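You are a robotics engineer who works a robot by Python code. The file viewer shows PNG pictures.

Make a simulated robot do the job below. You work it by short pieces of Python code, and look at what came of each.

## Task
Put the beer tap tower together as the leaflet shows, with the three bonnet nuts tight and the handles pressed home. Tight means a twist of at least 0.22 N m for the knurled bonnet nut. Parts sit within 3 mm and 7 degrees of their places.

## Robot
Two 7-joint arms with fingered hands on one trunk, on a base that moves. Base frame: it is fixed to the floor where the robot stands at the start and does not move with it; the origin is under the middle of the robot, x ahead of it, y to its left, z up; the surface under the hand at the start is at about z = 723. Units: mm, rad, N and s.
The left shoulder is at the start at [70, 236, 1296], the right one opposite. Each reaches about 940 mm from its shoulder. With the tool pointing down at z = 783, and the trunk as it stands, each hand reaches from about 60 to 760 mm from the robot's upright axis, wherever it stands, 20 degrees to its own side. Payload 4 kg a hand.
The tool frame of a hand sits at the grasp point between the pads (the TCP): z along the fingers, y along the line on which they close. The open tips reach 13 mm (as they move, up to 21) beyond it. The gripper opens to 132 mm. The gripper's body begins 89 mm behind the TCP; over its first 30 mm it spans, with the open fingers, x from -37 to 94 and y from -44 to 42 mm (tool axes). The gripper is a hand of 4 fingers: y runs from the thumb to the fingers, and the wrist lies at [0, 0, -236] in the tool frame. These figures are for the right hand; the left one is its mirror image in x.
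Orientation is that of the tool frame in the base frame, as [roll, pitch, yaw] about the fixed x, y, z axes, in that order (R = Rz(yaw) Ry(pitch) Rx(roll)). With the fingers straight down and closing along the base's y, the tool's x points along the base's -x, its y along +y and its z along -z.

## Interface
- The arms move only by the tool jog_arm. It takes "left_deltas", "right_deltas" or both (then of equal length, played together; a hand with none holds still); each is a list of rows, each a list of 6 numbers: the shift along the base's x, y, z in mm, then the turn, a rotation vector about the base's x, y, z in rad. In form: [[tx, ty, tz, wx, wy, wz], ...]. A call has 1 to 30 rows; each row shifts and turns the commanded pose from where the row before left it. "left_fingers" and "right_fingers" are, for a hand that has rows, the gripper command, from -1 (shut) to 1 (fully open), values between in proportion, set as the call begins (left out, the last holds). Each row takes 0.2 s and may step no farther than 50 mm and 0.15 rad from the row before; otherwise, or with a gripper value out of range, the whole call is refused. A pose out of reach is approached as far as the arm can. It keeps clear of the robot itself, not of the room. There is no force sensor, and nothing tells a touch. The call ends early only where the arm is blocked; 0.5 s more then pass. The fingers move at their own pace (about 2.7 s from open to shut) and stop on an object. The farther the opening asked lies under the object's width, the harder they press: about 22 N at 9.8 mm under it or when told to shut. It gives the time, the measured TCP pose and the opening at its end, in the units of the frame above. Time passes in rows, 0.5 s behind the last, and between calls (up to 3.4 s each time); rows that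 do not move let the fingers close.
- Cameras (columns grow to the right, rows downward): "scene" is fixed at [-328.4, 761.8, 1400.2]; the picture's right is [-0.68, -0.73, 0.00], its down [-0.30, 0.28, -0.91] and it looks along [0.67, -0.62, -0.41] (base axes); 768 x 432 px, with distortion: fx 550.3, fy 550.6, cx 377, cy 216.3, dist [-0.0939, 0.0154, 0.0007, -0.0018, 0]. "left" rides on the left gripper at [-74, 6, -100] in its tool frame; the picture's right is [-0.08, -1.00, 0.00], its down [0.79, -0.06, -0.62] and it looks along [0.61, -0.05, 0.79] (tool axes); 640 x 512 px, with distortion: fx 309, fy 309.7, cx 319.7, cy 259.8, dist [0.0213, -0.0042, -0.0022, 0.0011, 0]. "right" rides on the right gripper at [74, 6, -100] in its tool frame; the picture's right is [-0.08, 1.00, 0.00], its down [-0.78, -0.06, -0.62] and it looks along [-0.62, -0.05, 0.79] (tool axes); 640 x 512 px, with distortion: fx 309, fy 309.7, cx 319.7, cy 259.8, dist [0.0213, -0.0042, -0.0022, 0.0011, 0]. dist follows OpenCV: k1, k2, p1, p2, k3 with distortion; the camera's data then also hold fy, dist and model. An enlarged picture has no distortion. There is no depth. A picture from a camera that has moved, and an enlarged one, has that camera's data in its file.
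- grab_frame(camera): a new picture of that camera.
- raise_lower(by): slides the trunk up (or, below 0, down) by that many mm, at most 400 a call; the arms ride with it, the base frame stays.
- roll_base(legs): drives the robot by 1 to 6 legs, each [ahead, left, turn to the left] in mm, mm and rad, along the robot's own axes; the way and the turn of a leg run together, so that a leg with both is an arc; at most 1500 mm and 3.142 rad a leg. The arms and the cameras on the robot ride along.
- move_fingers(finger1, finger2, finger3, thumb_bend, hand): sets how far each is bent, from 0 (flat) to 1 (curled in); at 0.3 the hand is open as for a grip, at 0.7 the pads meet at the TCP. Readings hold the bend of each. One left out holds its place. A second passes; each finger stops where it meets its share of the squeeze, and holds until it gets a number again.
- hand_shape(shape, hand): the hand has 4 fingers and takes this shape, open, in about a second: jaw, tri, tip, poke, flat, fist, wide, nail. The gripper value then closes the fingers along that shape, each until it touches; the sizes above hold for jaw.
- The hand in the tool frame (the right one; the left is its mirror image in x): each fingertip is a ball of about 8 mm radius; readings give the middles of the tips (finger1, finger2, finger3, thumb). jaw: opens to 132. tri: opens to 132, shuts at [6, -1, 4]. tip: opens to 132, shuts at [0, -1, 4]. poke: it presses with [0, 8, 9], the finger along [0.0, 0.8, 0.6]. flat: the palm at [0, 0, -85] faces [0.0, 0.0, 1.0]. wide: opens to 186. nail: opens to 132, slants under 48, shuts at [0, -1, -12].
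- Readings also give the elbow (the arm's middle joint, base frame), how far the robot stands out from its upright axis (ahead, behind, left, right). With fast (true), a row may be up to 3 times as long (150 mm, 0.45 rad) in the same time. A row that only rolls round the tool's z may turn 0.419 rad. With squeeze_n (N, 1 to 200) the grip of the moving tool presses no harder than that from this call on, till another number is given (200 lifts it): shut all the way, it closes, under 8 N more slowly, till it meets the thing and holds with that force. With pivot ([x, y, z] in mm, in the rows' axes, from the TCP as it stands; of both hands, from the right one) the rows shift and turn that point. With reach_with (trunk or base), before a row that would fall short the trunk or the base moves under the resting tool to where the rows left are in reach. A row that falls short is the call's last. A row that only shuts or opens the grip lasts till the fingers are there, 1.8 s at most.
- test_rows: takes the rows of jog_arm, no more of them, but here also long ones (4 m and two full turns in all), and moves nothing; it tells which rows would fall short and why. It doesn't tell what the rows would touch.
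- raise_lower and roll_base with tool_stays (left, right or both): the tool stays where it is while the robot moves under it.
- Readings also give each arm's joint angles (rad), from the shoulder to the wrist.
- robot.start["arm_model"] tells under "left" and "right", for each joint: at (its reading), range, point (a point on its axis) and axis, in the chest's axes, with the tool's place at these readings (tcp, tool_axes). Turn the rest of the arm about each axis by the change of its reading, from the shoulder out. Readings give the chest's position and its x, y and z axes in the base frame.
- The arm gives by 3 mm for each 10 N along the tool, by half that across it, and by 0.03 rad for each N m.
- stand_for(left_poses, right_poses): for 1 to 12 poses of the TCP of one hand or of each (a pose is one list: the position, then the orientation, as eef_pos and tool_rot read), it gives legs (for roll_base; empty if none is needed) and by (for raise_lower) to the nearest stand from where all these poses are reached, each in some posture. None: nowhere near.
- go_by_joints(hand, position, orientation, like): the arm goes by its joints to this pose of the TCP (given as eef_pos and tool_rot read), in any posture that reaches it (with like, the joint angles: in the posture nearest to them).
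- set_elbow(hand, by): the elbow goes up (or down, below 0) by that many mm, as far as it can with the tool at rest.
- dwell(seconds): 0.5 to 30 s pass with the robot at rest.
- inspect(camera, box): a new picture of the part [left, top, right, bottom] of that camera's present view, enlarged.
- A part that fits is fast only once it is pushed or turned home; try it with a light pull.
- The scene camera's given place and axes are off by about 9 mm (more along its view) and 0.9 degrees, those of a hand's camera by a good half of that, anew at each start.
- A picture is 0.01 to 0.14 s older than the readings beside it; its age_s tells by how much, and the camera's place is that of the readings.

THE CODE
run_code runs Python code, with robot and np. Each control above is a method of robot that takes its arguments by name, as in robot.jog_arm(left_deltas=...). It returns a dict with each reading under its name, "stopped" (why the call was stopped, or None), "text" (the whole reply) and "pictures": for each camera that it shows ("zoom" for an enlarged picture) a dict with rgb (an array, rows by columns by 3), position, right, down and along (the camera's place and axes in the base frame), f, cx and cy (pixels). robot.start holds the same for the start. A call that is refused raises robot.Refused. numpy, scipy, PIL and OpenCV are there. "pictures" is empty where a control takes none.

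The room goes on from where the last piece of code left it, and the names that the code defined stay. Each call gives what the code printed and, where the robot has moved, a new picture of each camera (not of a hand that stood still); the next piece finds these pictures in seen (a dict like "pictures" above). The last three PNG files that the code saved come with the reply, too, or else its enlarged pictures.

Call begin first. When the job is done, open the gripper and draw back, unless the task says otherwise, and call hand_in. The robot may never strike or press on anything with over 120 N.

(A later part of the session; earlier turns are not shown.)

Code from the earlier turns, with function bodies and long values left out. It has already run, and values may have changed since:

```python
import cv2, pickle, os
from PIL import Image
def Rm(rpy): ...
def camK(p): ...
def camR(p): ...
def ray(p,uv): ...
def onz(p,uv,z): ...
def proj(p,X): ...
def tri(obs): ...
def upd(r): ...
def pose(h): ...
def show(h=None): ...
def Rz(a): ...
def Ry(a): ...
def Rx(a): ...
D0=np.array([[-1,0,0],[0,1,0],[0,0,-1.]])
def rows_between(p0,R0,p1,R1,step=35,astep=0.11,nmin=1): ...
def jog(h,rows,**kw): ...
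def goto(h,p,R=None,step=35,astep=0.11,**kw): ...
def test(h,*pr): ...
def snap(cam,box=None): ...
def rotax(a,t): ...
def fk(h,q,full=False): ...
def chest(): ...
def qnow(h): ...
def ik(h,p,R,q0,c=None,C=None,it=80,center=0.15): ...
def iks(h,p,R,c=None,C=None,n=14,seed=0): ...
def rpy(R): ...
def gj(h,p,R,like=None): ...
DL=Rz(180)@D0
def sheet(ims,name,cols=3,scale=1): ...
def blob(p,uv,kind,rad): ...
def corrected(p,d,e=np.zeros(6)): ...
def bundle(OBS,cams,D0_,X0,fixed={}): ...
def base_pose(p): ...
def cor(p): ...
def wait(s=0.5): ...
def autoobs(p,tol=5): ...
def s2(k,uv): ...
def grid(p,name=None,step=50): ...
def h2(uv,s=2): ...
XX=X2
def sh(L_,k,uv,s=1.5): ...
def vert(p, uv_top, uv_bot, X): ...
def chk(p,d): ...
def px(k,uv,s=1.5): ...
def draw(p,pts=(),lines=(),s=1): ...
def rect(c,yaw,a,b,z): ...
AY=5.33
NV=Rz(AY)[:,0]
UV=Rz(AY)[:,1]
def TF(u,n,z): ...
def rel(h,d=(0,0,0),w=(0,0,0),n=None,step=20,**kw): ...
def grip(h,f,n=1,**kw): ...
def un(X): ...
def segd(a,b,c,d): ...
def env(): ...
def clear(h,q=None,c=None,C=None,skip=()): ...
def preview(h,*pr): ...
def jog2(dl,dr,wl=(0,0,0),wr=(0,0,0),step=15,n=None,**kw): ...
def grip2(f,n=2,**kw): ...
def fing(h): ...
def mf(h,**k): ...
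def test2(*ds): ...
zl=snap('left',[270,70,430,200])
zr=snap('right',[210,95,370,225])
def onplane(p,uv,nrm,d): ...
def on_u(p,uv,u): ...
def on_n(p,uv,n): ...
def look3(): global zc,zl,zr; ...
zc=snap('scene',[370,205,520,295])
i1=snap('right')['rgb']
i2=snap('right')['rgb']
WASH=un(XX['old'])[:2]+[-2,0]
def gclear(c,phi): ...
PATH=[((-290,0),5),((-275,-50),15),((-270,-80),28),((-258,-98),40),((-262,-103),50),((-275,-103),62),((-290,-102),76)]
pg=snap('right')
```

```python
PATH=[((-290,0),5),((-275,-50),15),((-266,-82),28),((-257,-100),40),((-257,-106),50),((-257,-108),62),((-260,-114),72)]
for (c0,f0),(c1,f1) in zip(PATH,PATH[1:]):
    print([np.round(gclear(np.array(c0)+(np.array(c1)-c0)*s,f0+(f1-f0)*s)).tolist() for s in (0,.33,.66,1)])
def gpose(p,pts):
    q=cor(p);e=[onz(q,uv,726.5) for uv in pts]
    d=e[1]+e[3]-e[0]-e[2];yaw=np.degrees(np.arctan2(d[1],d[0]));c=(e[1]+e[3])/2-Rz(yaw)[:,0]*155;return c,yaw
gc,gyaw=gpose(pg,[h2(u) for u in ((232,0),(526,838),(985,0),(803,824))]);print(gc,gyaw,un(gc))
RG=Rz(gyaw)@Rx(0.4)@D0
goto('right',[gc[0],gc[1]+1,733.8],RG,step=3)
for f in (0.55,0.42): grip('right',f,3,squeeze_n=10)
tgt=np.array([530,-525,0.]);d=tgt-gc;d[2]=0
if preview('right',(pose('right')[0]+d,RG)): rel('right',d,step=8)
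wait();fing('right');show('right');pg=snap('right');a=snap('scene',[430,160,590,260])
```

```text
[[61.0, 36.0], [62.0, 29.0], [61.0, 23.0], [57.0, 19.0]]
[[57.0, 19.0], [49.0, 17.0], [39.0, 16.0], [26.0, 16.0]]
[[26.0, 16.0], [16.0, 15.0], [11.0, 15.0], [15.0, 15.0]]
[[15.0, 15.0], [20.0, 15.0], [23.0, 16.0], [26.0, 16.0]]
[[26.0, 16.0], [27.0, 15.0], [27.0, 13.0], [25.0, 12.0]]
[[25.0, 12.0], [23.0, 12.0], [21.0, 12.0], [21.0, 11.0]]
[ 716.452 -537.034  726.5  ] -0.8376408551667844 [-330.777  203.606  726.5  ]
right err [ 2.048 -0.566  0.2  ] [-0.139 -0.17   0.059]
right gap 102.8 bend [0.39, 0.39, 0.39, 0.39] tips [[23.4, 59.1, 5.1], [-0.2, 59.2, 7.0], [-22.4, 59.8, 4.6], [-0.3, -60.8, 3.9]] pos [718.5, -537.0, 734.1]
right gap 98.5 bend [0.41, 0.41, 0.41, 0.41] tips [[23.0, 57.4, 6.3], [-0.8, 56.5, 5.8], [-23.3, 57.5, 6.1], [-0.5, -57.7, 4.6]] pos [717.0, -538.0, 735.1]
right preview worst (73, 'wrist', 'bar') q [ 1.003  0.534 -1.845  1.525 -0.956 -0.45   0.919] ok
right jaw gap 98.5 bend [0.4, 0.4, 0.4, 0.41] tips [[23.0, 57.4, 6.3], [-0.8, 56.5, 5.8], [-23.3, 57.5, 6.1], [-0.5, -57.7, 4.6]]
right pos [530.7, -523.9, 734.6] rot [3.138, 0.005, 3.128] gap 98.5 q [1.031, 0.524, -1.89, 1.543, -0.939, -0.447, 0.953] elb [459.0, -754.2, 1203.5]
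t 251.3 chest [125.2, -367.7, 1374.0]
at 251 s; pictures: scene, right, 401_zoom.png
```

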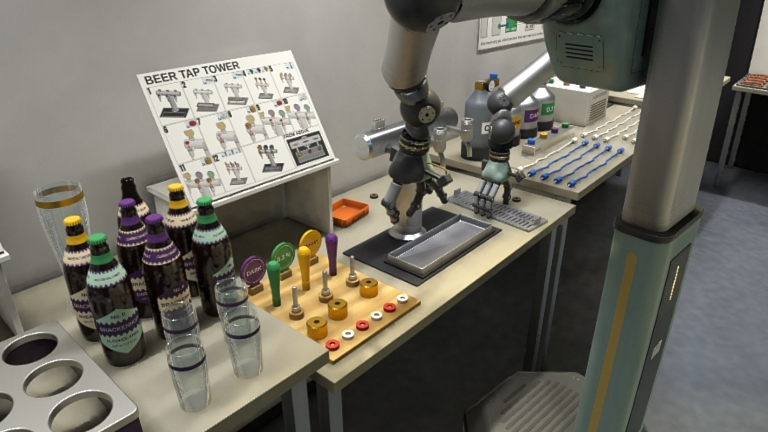

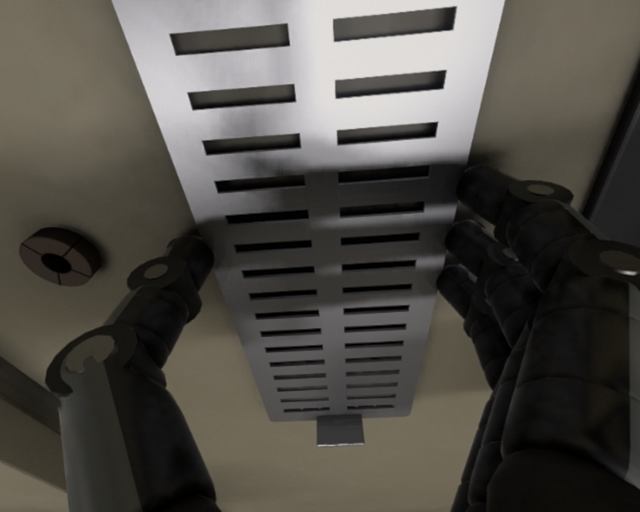

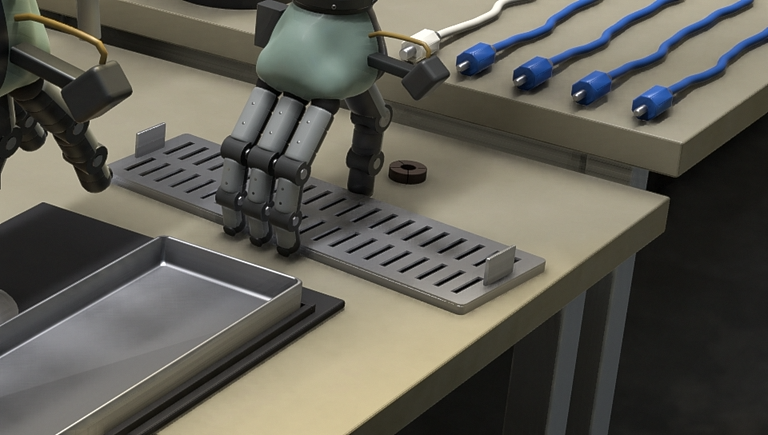

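```python
gc,gyaw=gpose(pg,[(112,0),(270,422),(505,0),(410,415)]);print(gc,gyaw,un(gc),'washer',un(onz(cor(pg),(58,260),726)))
grip('right',0.7,2)
goto('right',gc+Rz(gyaw)@[35,1,0]+[0,0,733.8-726.5],Rz(gyaw)@Rx(0.4)@D0,step=10)
for f in (0.55,0.40): grip('right',f,3,squeeze_n=12)
def gtcp(c,phi):
    yaw=AY-phi;return TF(c[0],c[1],733.8)+Rz(yaw)@[35,1,0],Rz(yaw)@Rx(0.4)@D0
W_=[gtcp(*a) for a in PATH]
def follow(h,W_,step=6,astep=0.03):
    rows=[];p0,R0=pose(h)
    for p,R in W_: rows+=rows_between(p0,R0,p,R,step,astep);p0,R0=p,R
    jog(h,rows);print('err',pose(h)[0]-p0)
if preview('right',*W_): follow('right',W_[:3])
wait();fing('right');a=snap('scene',[430,160,590,260]);Image.fromarray(draw(a,lines=[rect(TF(*PATH[2][0],0),AY-PATH[2][1],310,100,726.5)],s=1.5)).save('a.png')
```

```text
[ 530.176 -523.301  726.5  ] -0.49506104059134626 [-299.8     19.411  726.5  ] washer [-414.557    7.963  726.   ]
right gap 113.2 bend [0.36, 0.36, 0.36, 0.36] tips [[23.1, 63.7, 5.1], [0.1, 64.7, 5.5], [-22.3, 64.2, 4.7], [0.5, -67.0, 4.3]] pos [529.1, -524.7, 733.5]
right err [0.717 2.203 0.8  ] [-0.137  0.058  0.289]
right gap 102.7 bend [0.39, 0.39, 0.39, 0.39] tips [[23.9, 59.0, 6.2], [-0.2, 58.3, 6.0], [-23.2, 59.1, 5.0], [-0.3, -61.1, 3.9]] pos [566.4, -520.7, 734.5]
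right gap 97.7 bend [0.41, 0.41, 0.41, 0.41] tips [[22.6, 56.0, 5.5], [-0.3, 55.8, 6.0], [-23.2, 55.9, 6.6], [0.7, -56.8, 3.6]] pos [565.0, -522.1, 735.4]
right preview worst (69, 'wrist', 'bar') q [ 0.734  0.683 -1.701  1.82  -0.984 -0.77   2.092] ok
err [2.155 0.934 0.8  ]
right jaw gap 96.3 bend [0.41, 0.41, 0.41, 0.41] tips [[22.7, 56.1, 5.0], [-0.3, 55.8, 6.0], [-22.8, 56.0, 4.5], [-0.2, -58.1, 3.8]]
at 262 s; pictures: scene, right, a.png
```

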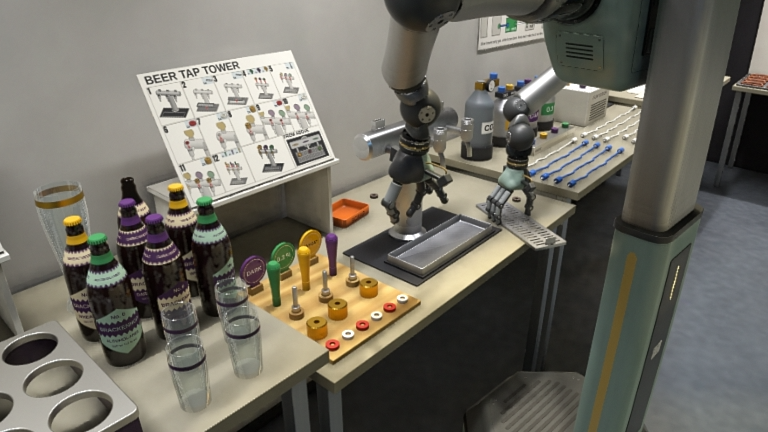

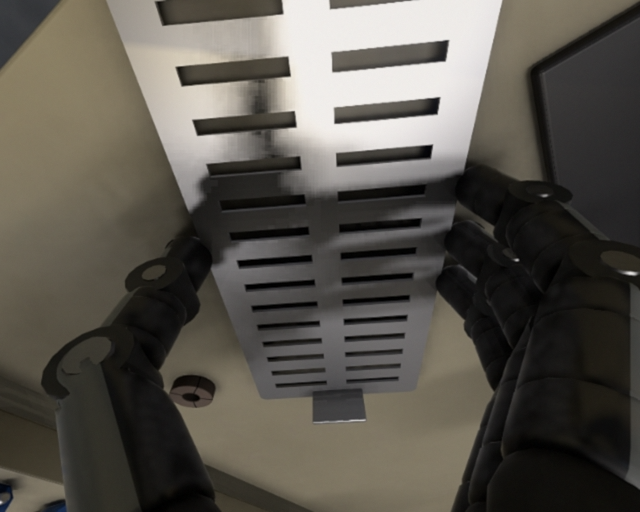

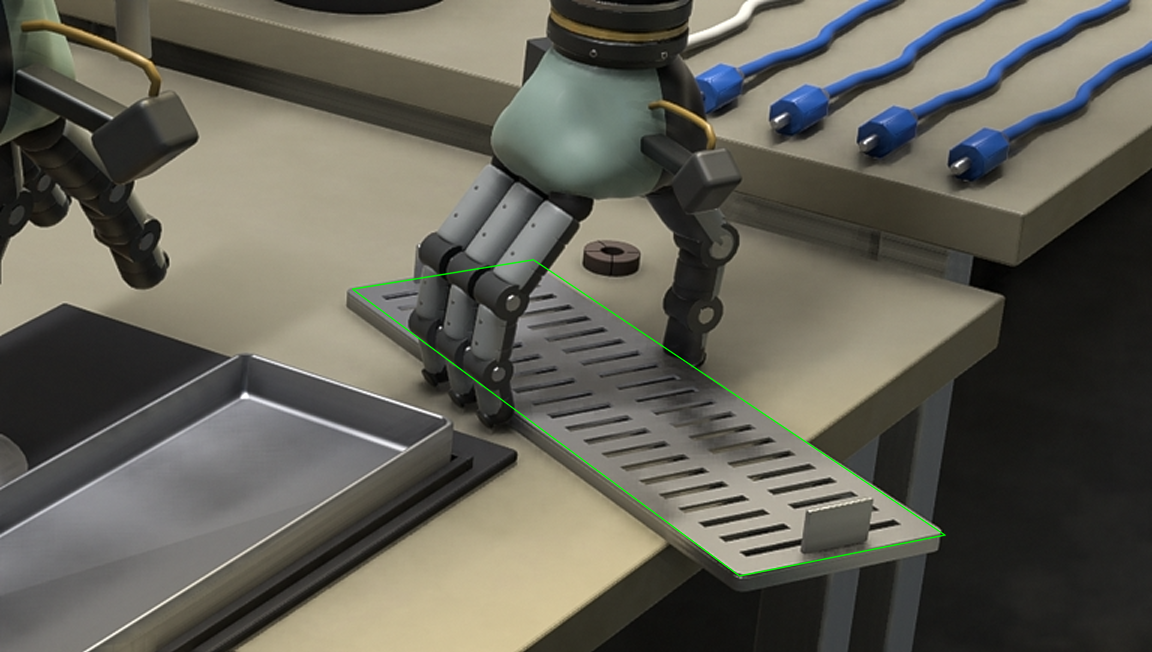

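```python
W2=[(p-[0,0,0.8],R) for p,R in W_[3:]]
follow('right',W2[:2]);wait();i1=snap('right')['rgb'];fing('right')
follow('right',W2[2:]);wait();i2=snap('right')['rgb'];fing('right')
grip('right',0.6,2);grip('right',0.8,2);rel('right',(0,0,60),step=15);wait()
a=snap('scene',[430,160,590,260]);Image.fromarray(draw(a,lines=[rect(TF(*PATH[-1][0],0),AY-PATH[-1][1],310,100,726.5)],s=1.5)).save('a.png')
sheet([i1,i2],'b.png',2)
```

```text
err [1.775 2.13  1.3  ]
right jaw gap 97.3 bend [0.41, 0.41, 0.4, 0.41] tips [[23.0, 55.3, 6.6], [0.1, 57.5, 4.7], [-23.9, 56.7, 4.9], [-0.2, -58.1, 3.8]]
err [-0.824 -0.192 -0.2  ]
right jaw gap 96.8 bend [0.41, 0.4, 0.4, 0.41] tips [[22.4, 57.2, 5.0], [0.1, 57.5, 4.7], [-23.9, 56.7, 4.9], [-0.4, -56.8, 4.4]]
right gap 108.2 bend [0.37, 0.37, 0.37, 0.38] tips [[22.9, 62.5, 6.0], [0.3, 63.2, 6.4], [-22.7, 62.5, 5.2], [0.0, -61.7, 3.4]] pos [405.2, -528.2, 732.9]
right gap 119.7 bend [0.33, 0.33, 0.34, 0.34] tips [[23.1, 67.6, 3.8], [-0.7, 69.5, 5.7], [-23.1, 68.1, 4.7], [-0.6, -68.9, 2.8]] pos [405.7, -528.9, 731.7]
at 274 s; pictures: scene, right, a.png, b.png
```

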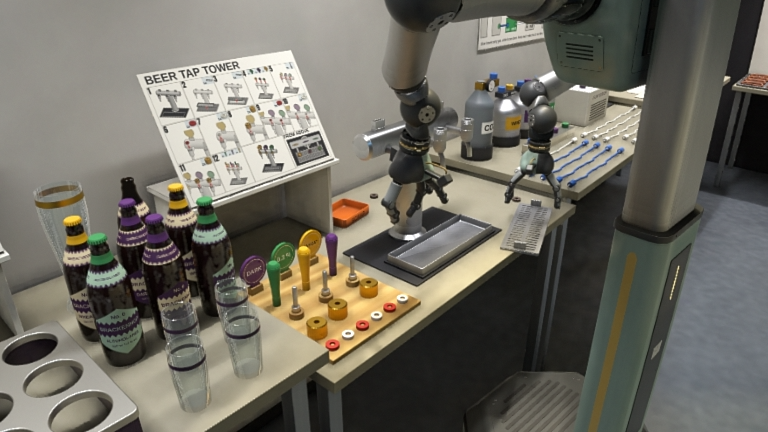

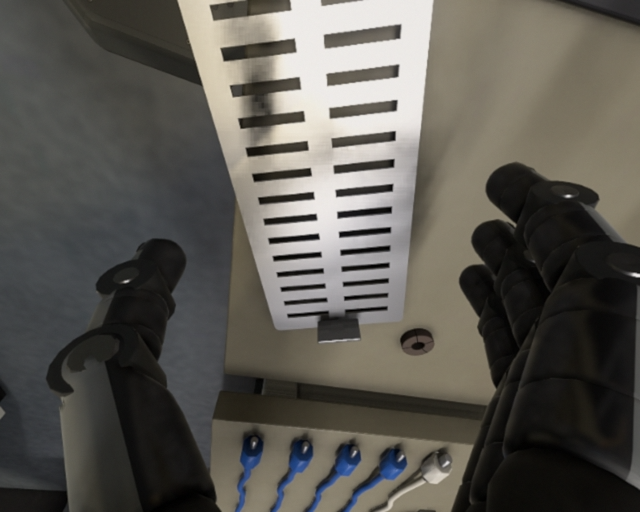

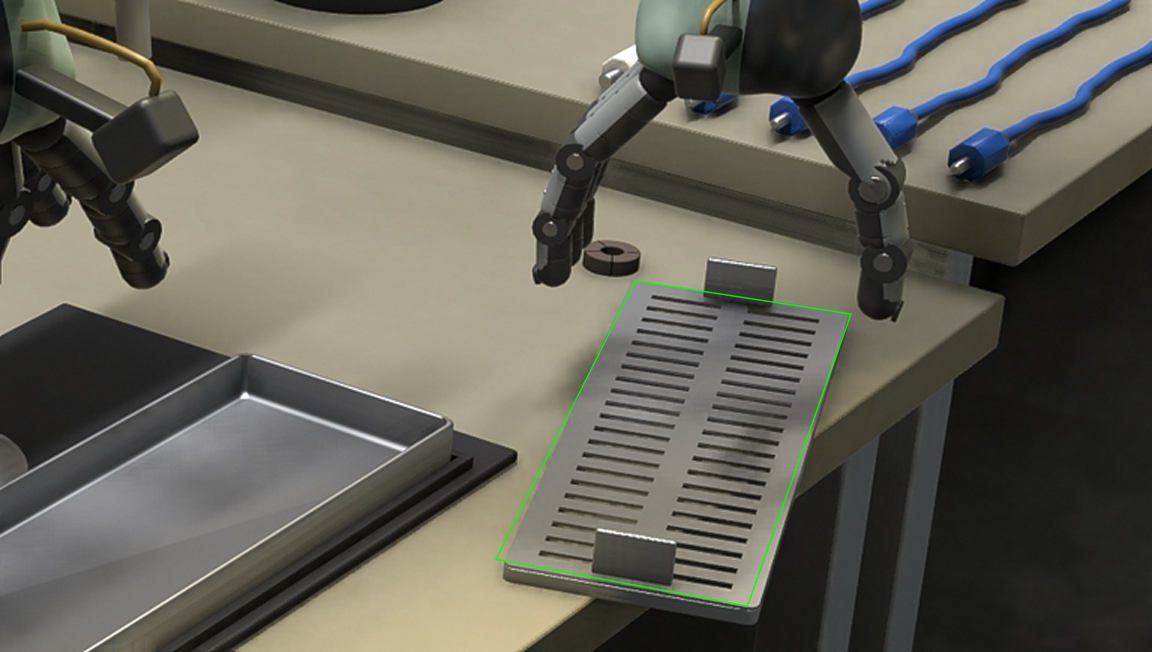

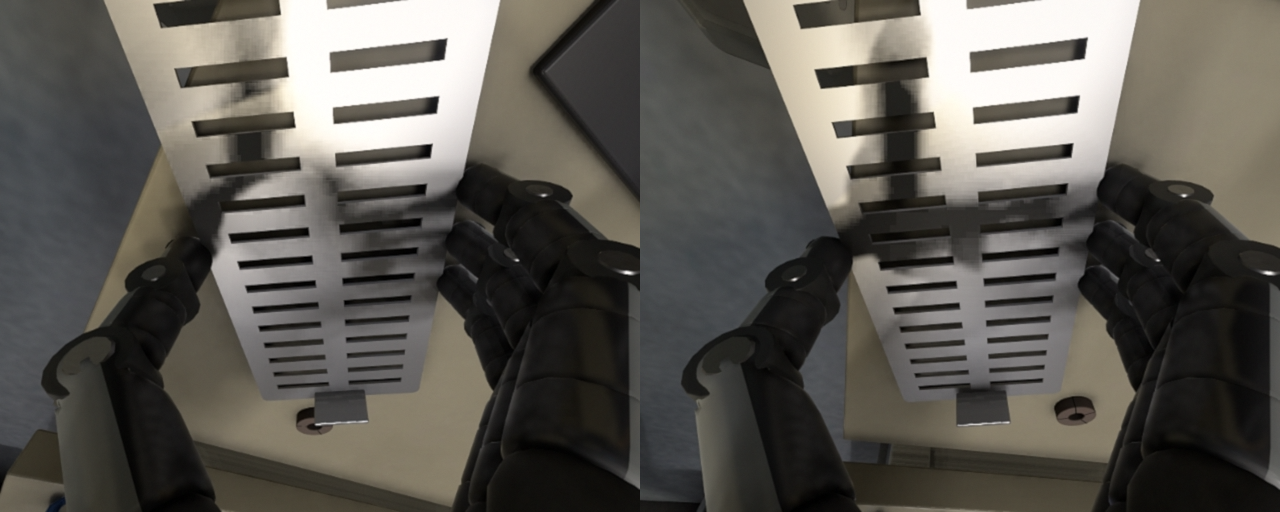

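```python
rel('right',(0,0,50))
upd(robot.roll_base(legs=[[-140,0,0]]))
mf('right',finger1=0,finger3=0,finger2=0.62,thumb_bend=0.62)
GY=AY+17.5;GU=Rz(GY)[:,1];GN=Rz(GY)[:,0];GC=TF(-259,-116,0)
RRg=Rz(GY)@Ry(-25)@D0;RLg=Rz(GY)@Ry(-25)@DL
wr=[(GC-GU*147-GN*15+[0,0,850],Rz(GY)@D0),(GC-GU*147-GN*15+[0,0,790],RRg)]
if preview('right',*wr):
    for w in wr: goto('right',*w)
wl=[([320,-150,860],DL),(GC+GU*147-GN*15+[0,0,790],RLg)]
if preview('left',*wl):
    for w in wl: goto('left',*w);print(clear('left'))
wait();show();fing('left');fing('right')
pl=snap('left',[220,80,420,240]);pr=snap('right',[220,80,420,240]);ps=snap('scene',[480,180,580,270])
sheet([pl['rgb'],pr['rgb']],'a.png',2,1.5)
```

```text
right fingers gap 116.1 bend [0.16, 0.48, 0.15, 0.39] tips [[22.7, 89.3, -3.8], [-0.1, 43.6, 8.7], [-23.1, 89.3, -5.5], [-0.1, -39.1, 9.7]]
right preview worst (226, 'palm', 'tapR') q [ 1.006  1.04  -1.933  1.829 -0.285 -0.518  0.003] ok
right err [-0.871 -0.54  -0.2  ] [0.062 0.088 0.065]
right err [0.829 0.36  0.   ] [ 0.183 -0.089 -0.044]
left preview worst (113, 'palm', 'tapL') q [ 1.109 -0.149 -2.187  1.635 -1.431 -0.81   2.44 ] ok
left err [-2.2 -0.5 -2.2] [ 0.035  0.229 -0.344]
[(117, 'palm', 'tapL'), (118, 'palm', 'spoutL')]
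left err [1.9   1.792 1.2  ] [ 0.004 -0.351  0.541]
[(160, 'upper', 'tapM'), (163, 'fore', 'tapM')]
left pos [322.9, -363.7, 791.3] rot [3.139, -0.442, 0.407] gap 113.2 q [1.154, -0.178, -2.246, 1.662, -1.396, -0.775, 2.494] elb [354.0, -223.4, 1218.9]
right pos [435.2, -637.8, 789.7] rot [3.137, 0.439, -2.746] gap 114.7 q [1.023, 1.045, -1.951, 1.847, -0.279, -0.529, 0.01] elb [210.9, -893.7, 1260.3]
t 289.0 chest [-13.5, -369.4, 1373.5]
left fingers gap 113.2 bend [0.02, 0.62, 0.0, 0.62] tips [[-23.4, 102.8, -13.3], [-0.5, 21.1, 5.6], [22.2, 104.5, -13.3], [0.1, -23.7, 4.1]]
right fingers gap 114.7 bend [0.0, 0.62, 0.01, 0.62] tips [[23.3, 103.6, -12.9], [0.3, 21.2, 4.5], [-23.1, 102.7, -12.3], [0.6, -23.2, 4.0]]
at 289 s; pictures: scene, right, left, a.png
```

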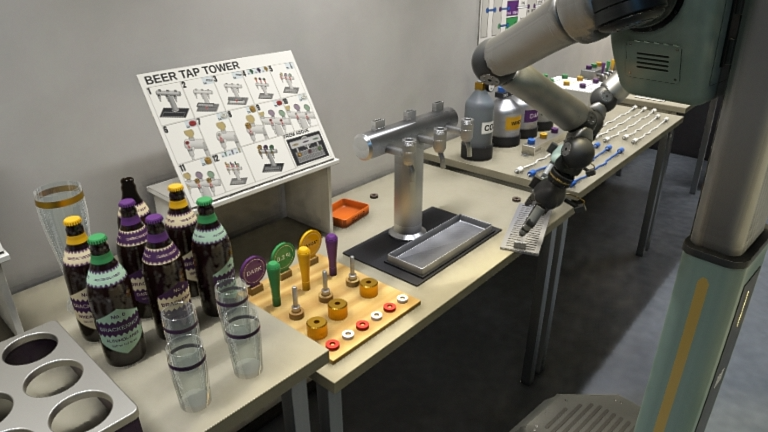

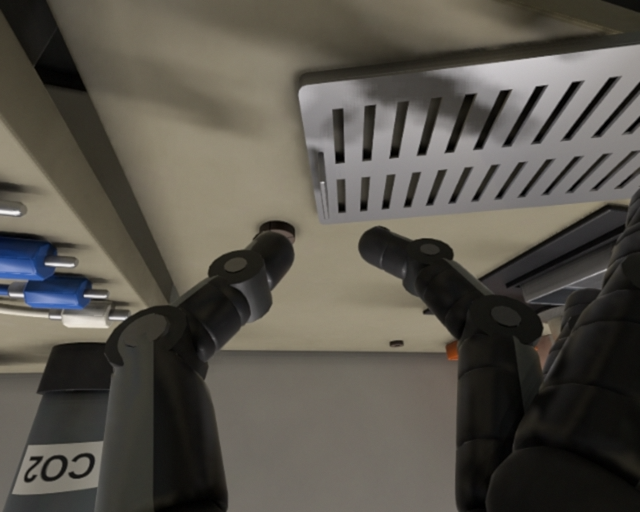

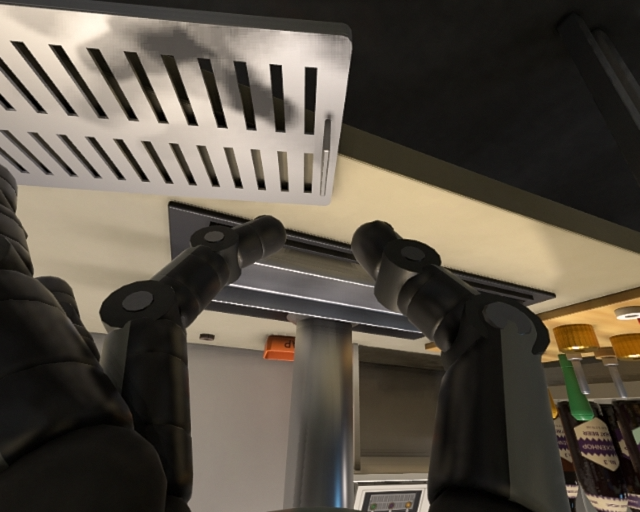

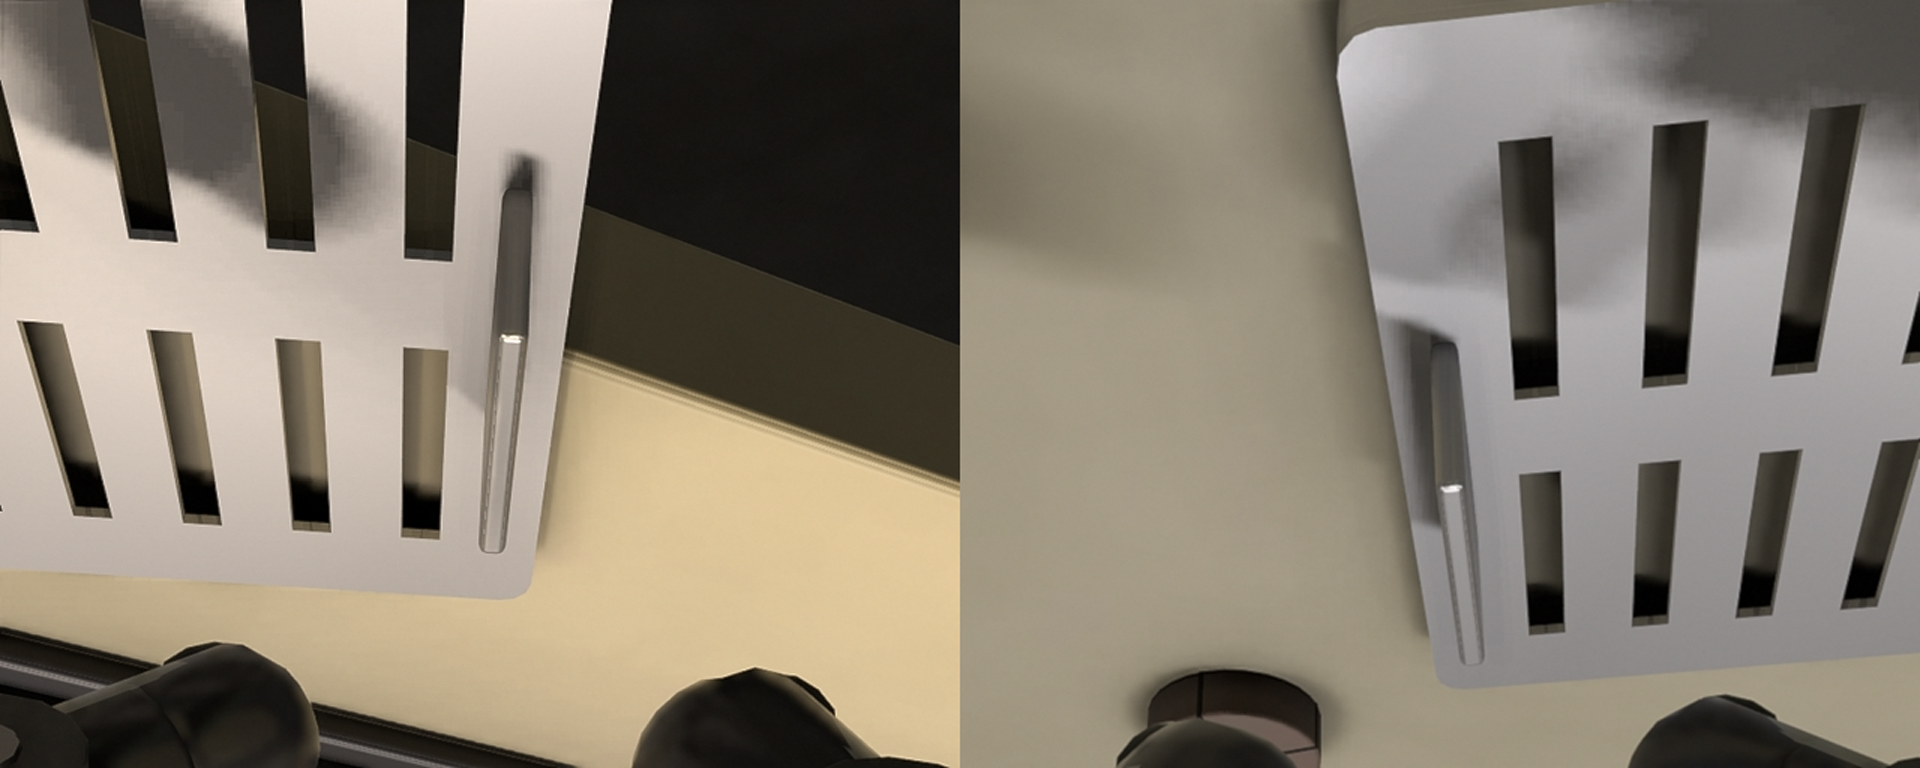

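```python
def gl(X): d=np.array(X)-GC;return np.array([d@GU,d@GN,X[2]])
TT={}
for h,p,k,pts in (('left',pl,0,((512,338),(491,553),(517,188))),('right',pr,1,((1451,488),(1472,663),(1444,343)))):
    q=cor(p);a,b=[onz(q,px(k,u),746) for u in pts[:2]];c=onz(q,px(k,pts[2]),726.5);print(h,gl(a),gl(b),gl(c));TT[h]=(a+b)/2
print(np.linalg.norm(TT['left']-TT['right']))
tL=TT['left']-GN*2;tR=TT['right']-GN*2;tL[2]=tR[2]=765
jog2(tL-pose('left')[0],tR-pose('right')[0],step=10);wait()
tL[2]=tR[2]=745
jog2(tL-pose('left')[0],tR-pose('right')[0],step=6);wait()
print(gl(pose('left')[0]),gl(pose('right')[0]))
pl=snap('left',[220,140,420,300]);pr=snap('right',[220,140,420,300])
sheet([pl['rgb'],pr['rgb']],'a.png',2)
```

```text
left [149.695 -16.338 746.   ] [150.527  15.195 746.   ] [149.572 -16.847 726.5  ]
right [-149.37    -8.452  746.   ] [-148.618   22.474  746.   ] [-149.367   -8.744  726.5  ]
299.2008250269566
[149.215  -2.241 749.   ] [-149.982    6.669  743.8  ]
at 293 s; pictures: scene, right, left, a.png
```

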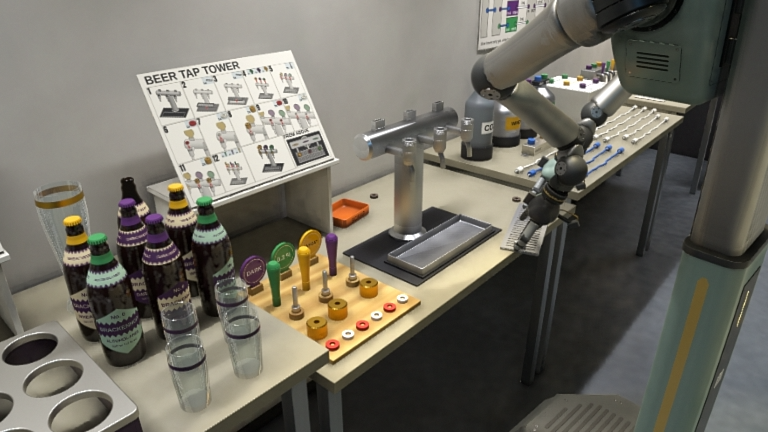

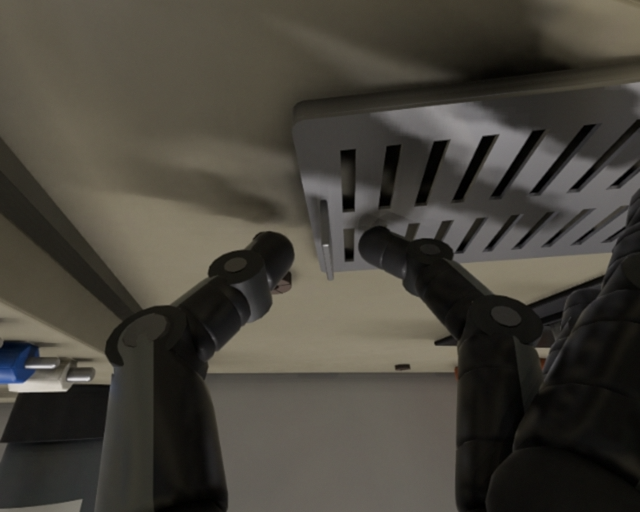

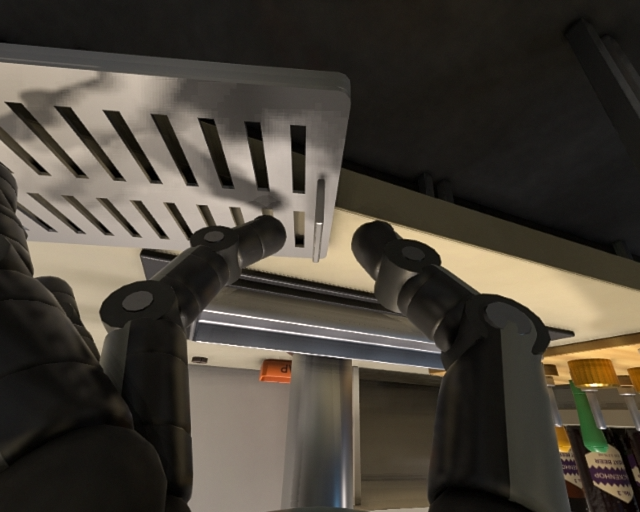

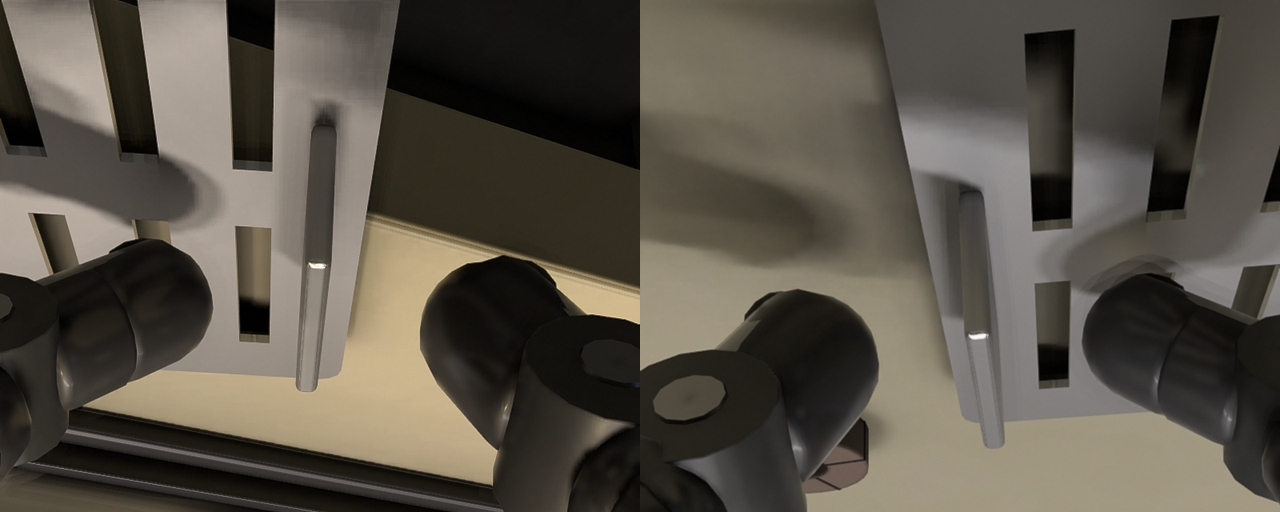

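```python
show()
jog2([0,0,-4.5],-GN*1.5+[0,0,0.5],n=2);wait();print(gl(pose('left')[0]),gl(pose('right')[0]));show()
pl=snap('left',[220,140,420,300]);pr=snap('right',[220,140,420,300])
sheet([pl['rgb'],pr['rgb']],'a.png',2)
```

```text
left pos [331.6, -358.6, 749.0] rot [3.138, -0.439, 0.407] gap 113.2 q [1.065, -0.136, -2.264, 1.525, -1.255, -0.84, 2.302] elb [340.6, -209.0, 1191.1]
right pos [455.9, -630.9, 743.8] rot [3.137, 0.439, -2.746] gap 114.7 q [0.953, 0.922, -1.944, 1.658, -0.22, -0.469, -0.007] elb [228.4, -861.6, 1230.7]
t 293.1 chest [-12.9, -369.0, 1374.7]
[150.636  -1.751 743.1  ] [-150.879    5.966  743.5  ]
left pos [331.5, -357.1, 743.1] rot [3.138, -0.44, 0.407] gap 113.2 q [1.056, -0.136, -2.271, 1.511, -1.236, -0.843, 2.286] elb [340.6, -205.6, 1189.1]
right pos [455.6, -632.0, 743.5] rot [3.137, 0.439, -2.746] gap 114.7 q [0.951, 0.923, -1.944, 1.658, -0.218, -0.469, -0.009] elb [228.2, -863.3, 1230.2]
t 294.2 chest [-13.1, -369.0, 1374.7]
at 294 s; pictures: scene, left, a.png
```

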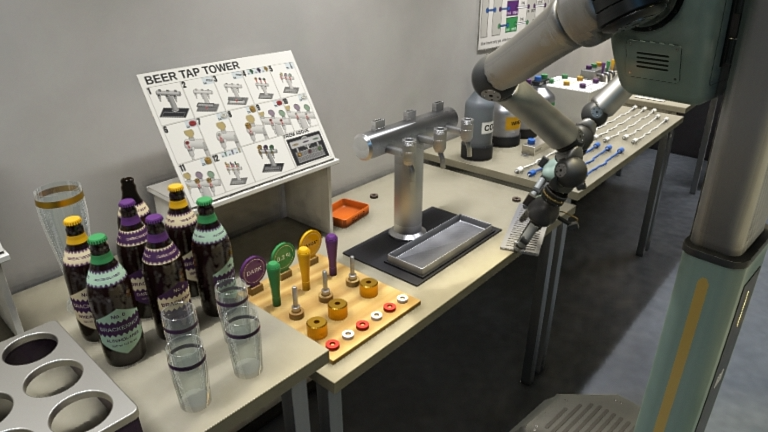

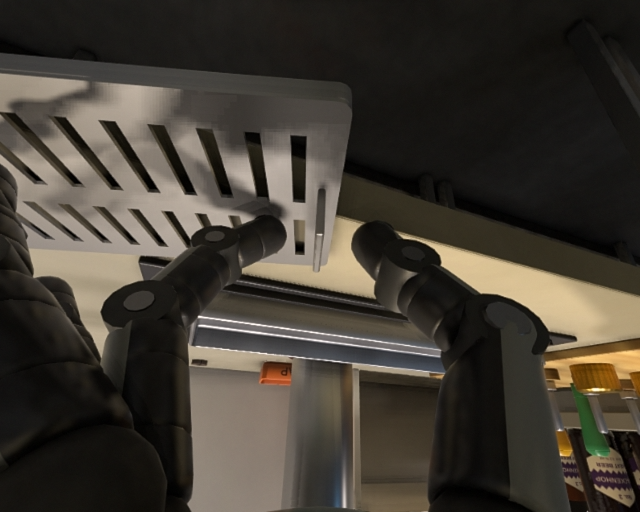

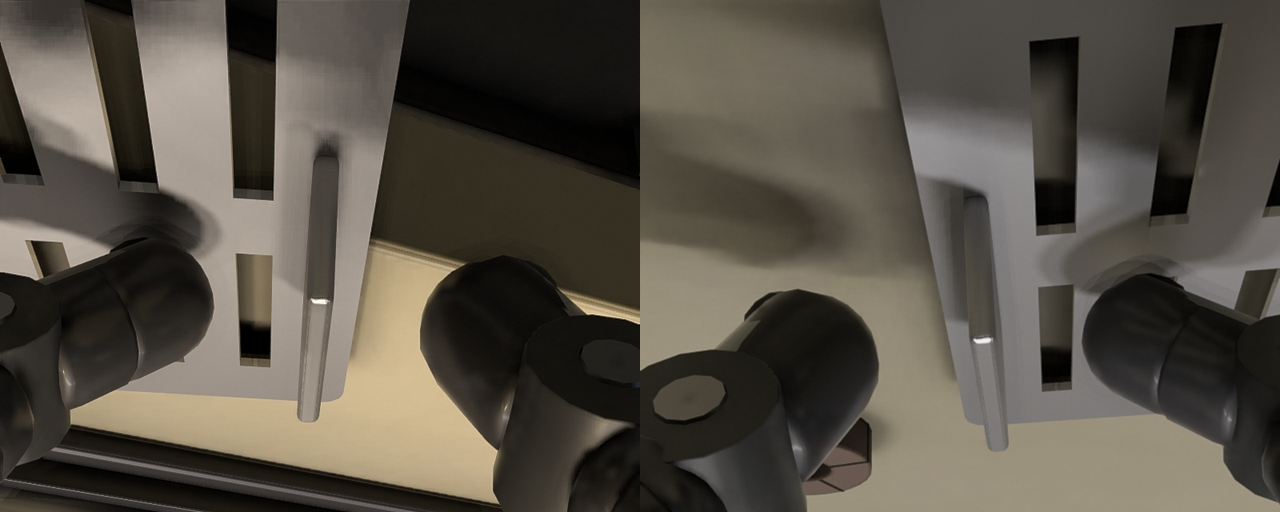

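```python
jog2((0,0,0),GU*1.0,n=1)
for h in ('left','right'): mf(h,finger2=0.67,thumb_bend=0.67)
for h in ('left','right'): mf(h,finger2=0.76,thumb_bend=0.76)
wait();ims=[snap('left')['rgb'],snap('right')['rgb']]
jog2((0,0,15),(0,0,15),step=4);wait();fing('left');fing('right')
ims+=[snap('left')['rgb'],snap('right')['rgb']]
sheet(ims,'a.png',2);a=snap('scene',[470,170,600,270]);Image.fromarray(a['rgb']).save('b.png')
```

```text
left fingers gap 105.6 bend [0.02, 0.63, 0.0, 0.67] tips [[-23.4, 102.8, -13.3], [0.3, 18.8, 6.2], [22.2, 104.5, -13.3], [0.1, -14.9, 3.9]]
right fingers gap 107.0 bend [0.0, 0.67, 0.01, 0.67] tips [[23.3, 103.6, -12.9], [0.1, 13.0, 4.8], [-23.1, 102.7, -12.3], [-0.4, -15.1, 3.5]]
left fingers gap 91.1 bend [0.02, 0.66, 0.0, 0.75] tips [[-23.4, 102.8, -13.3], [-0.1, 15.1, 5.2], [22.2, 104.5, -13.3], [-0.1, -1.3, -1.2]]
right fingers gap 103.3 bend [0.0, 0.72, 0.01, 0.68] tips [[23.3, 103.6, -12.9], [-0.3, 5.0, 1.4], [-23.1, 102.7, -12.3], [0.3, -10.9, 3.4]]
left fingers gap 91.5 bend [0.02, 0.66, 0.0, 0.75] tips [[-23.4, 102.8, -13.3], [-0.1, 15.1, 5.2], [22.2, 104.5, -13.3], [-0.1, -1.3, -1.2]]
right fingers gap 103.3 bend [0.0, 0.72, 0.01, 0.68] tips [[23.3, 103.6, -12.9], [-0.3, 5.0, 1.4], [-23.1, 102.7, -12.3], [0.3, -10.9, 3.4]]
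at 301 s; pictures: scene, right, left, a.png, b.png
```

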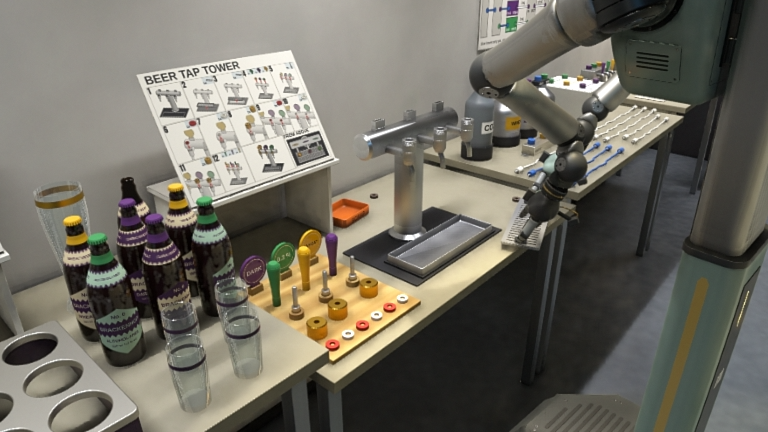

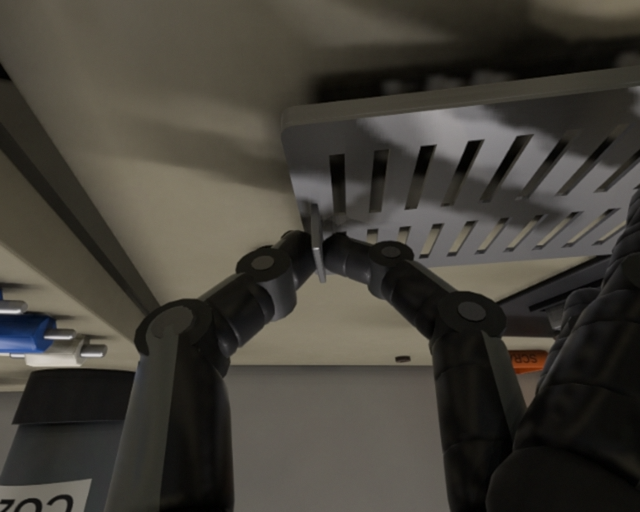

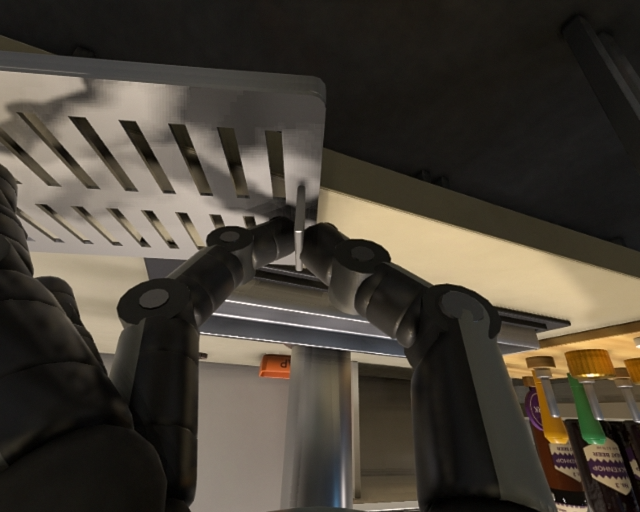

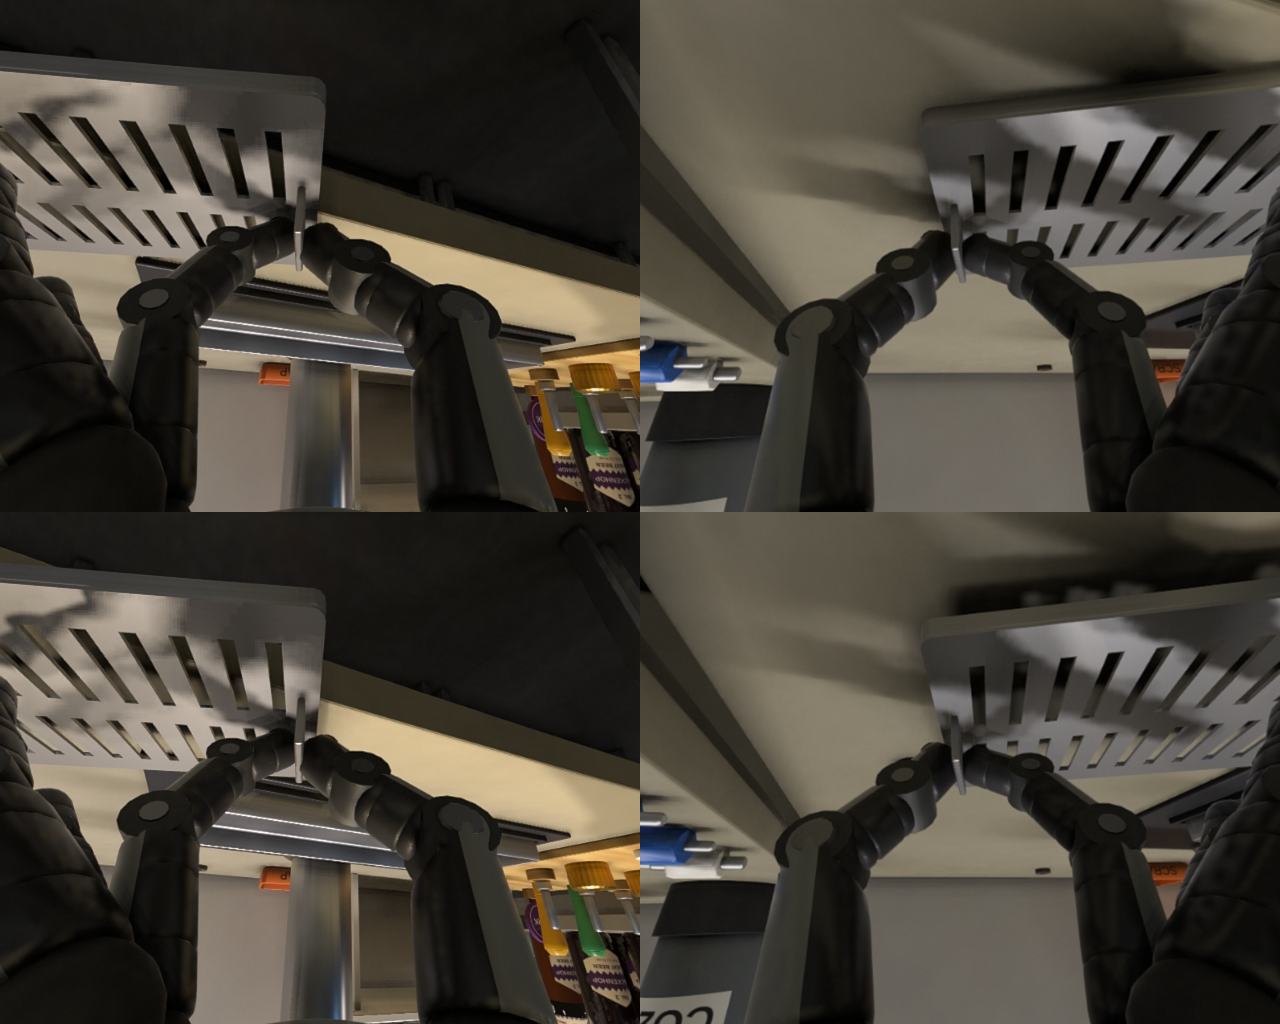

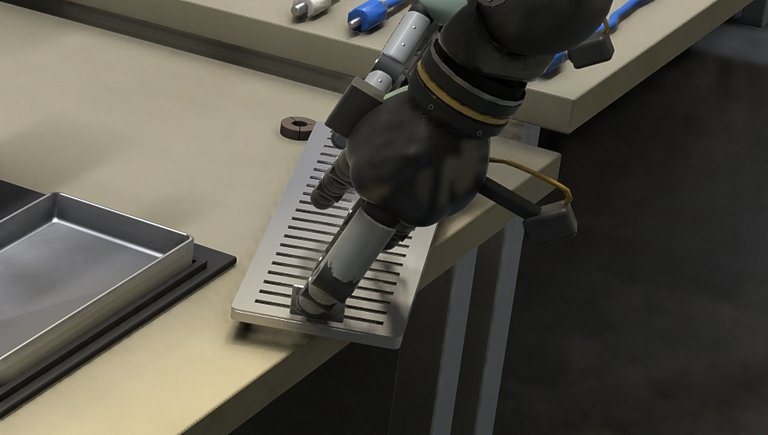

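```python
jog2((0,0,25),(0,0,25),step=6);wait()
tabL=pose('left')[0]+pose('left')[1]@[0,6.7,4];tabR=pose('right')[0]+pose('right')[1]@[0,-3,4]
gcen=(tabL+tabR)/2;d=tabL-tabR;gy=np.degrees(np.arctan2(-d[0],d[1]));print(un(gcen),gy,np.linalg.norm(d))
def rigid2(c0,c1,ang,n,dry=False):
    rows={'left':[],'right':[]}
    for h in rows:
        r0=pose(h)[0]-c0;prev=pose(h)[0]
        for k in range(1,n+1):
            p=c0+(c1-c0)*k/n+Rz(ang*k/n)@r0;rows[h].append([float(x) for x in np.r_[p-prev,0,0,np.radians(ang)/n]]);prev=p
    if dry: t=robot.test_rows(left_deltas=rows['left'],right_deltas=rows['right'])['text'];print(t.split('\n')[0]);return 'every row' in t
    upd(robot.jog_arm(left_deltas=rows['left'],right_deltas=rows['right']))
c1=TF(0,-90,gcen[2])
if rigid2(gcen,c1,AY-gy,26,True): rigid2(gcen,c1,AY-gy,26)
print(clear('left'),clear('right'))
d=NV*50+[0,0,-6];jog2(d,d,step=10);wait();print(clear('left'),clear('right'),un(pose('left')[0]),un(pose('right')[0]));fing('left');fing('right')
a=snap('scene',[370,205,520,295])
```

```text
[-262.397 -111.9    778.829] 23.778828941092485 298.910090701967
every row is in reach
[(100, 'palm', 'spoutL'), (122, 'palm', 'tapL')] [(97, 'palm', 'spoutR'), (120, 'palm', 'tapR')]
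[(57, 'palm', 'spoutL'), (81, 'palm', 'tapL')] [(54, 'palm', 'spoutR'), (78, 'palm', 'tapR')] [157.686 -42.034 776.4  ] [-144.796  -41.229  777.   ]
left fingers gap 92.9 bend [0.02, 0.67, 0.0, 0.73] tips [[-23.4, 102.8, -13.3], [-0.5, 13.0, 4.7], [22.2, 104.5, -13.3], [0.7, -1.8, -0.8]]
right fingers gap 103.6 bend [0.0, 0.72, 0.01, 0.68] tips [[23.3, 103.6, -12.9], [-0.3, 5.0, 1.4], [-23.1, 102.7, -12.3], [0.3, -10.9, 3.4]]
at 311 s; pictures: scene, right, left, 470_zoom.png
```

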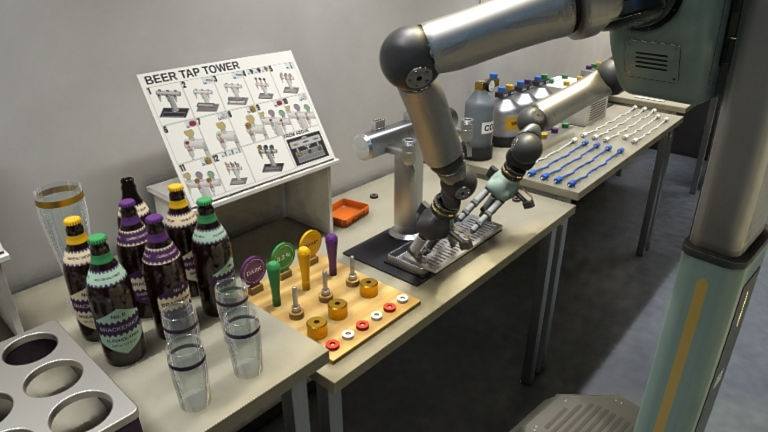

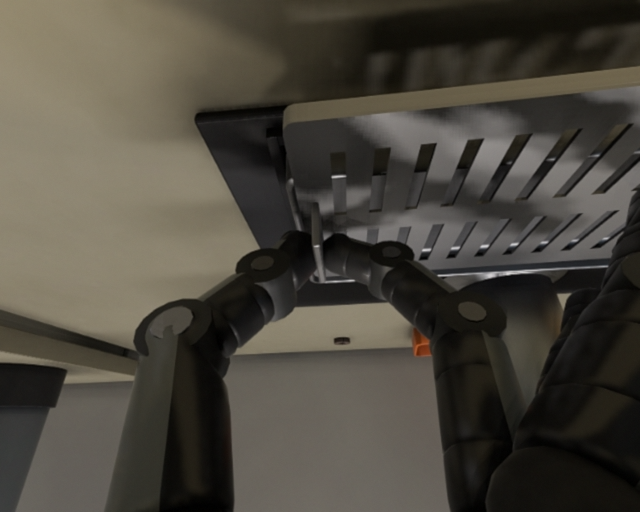

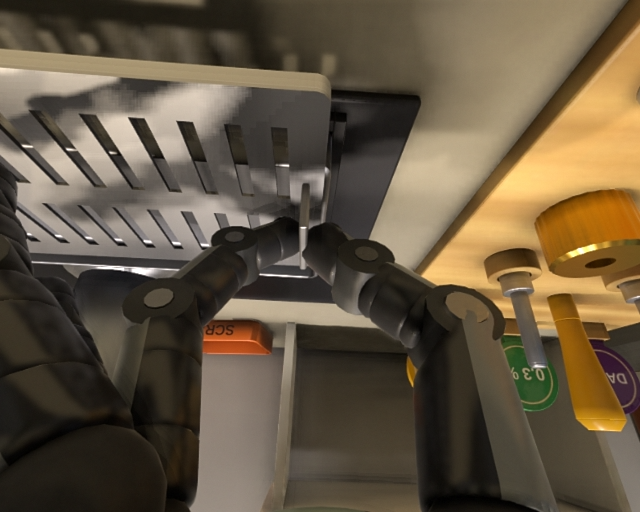

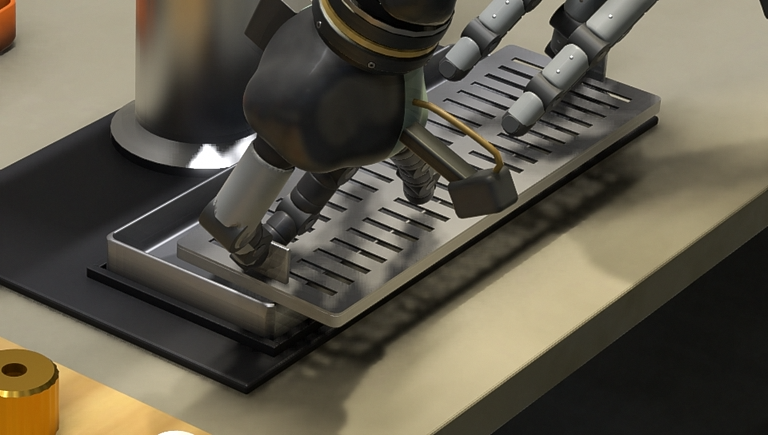

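```python
d=NV*36-UV*2;jog2(d,d,step=8);wait();print(clear('left'),clear('right'),un(pose('left')[0]),un(pose('right')[0]))
def look3(bl=[250,30,410,160],br_=[220,60,380,190],bs=[375,220,465,285]):
    global zl,zr,zc
    zl=snap('left',bl);zr=snap('right',br_);zc=snap('scene',bs)
    br=lambda i:(255*(i/255.)**0.6).astype(np.uint8)
    sheet([br(zl['rgb']),br(zr['rgb'])],'a.png',2,1.5);Image.fromarray(cv2.resize(br(zc['rgb']),None,fx=2,fy=2,interpolation=cv2.INTER_CUBIC)).save('b.png')
look3()
```

```text
[(28, 'palm', 'spoutL'), (51, 'palm', 'tapL')] [(23, 'palm', 'spoutR'), (46, 'palm', 'tapR')] [156.032  -4.927 776.1  ] [-145.595   -5.75   777.4  ]
at 313 s; pictures: scene, right, left, a.png, b.png
```

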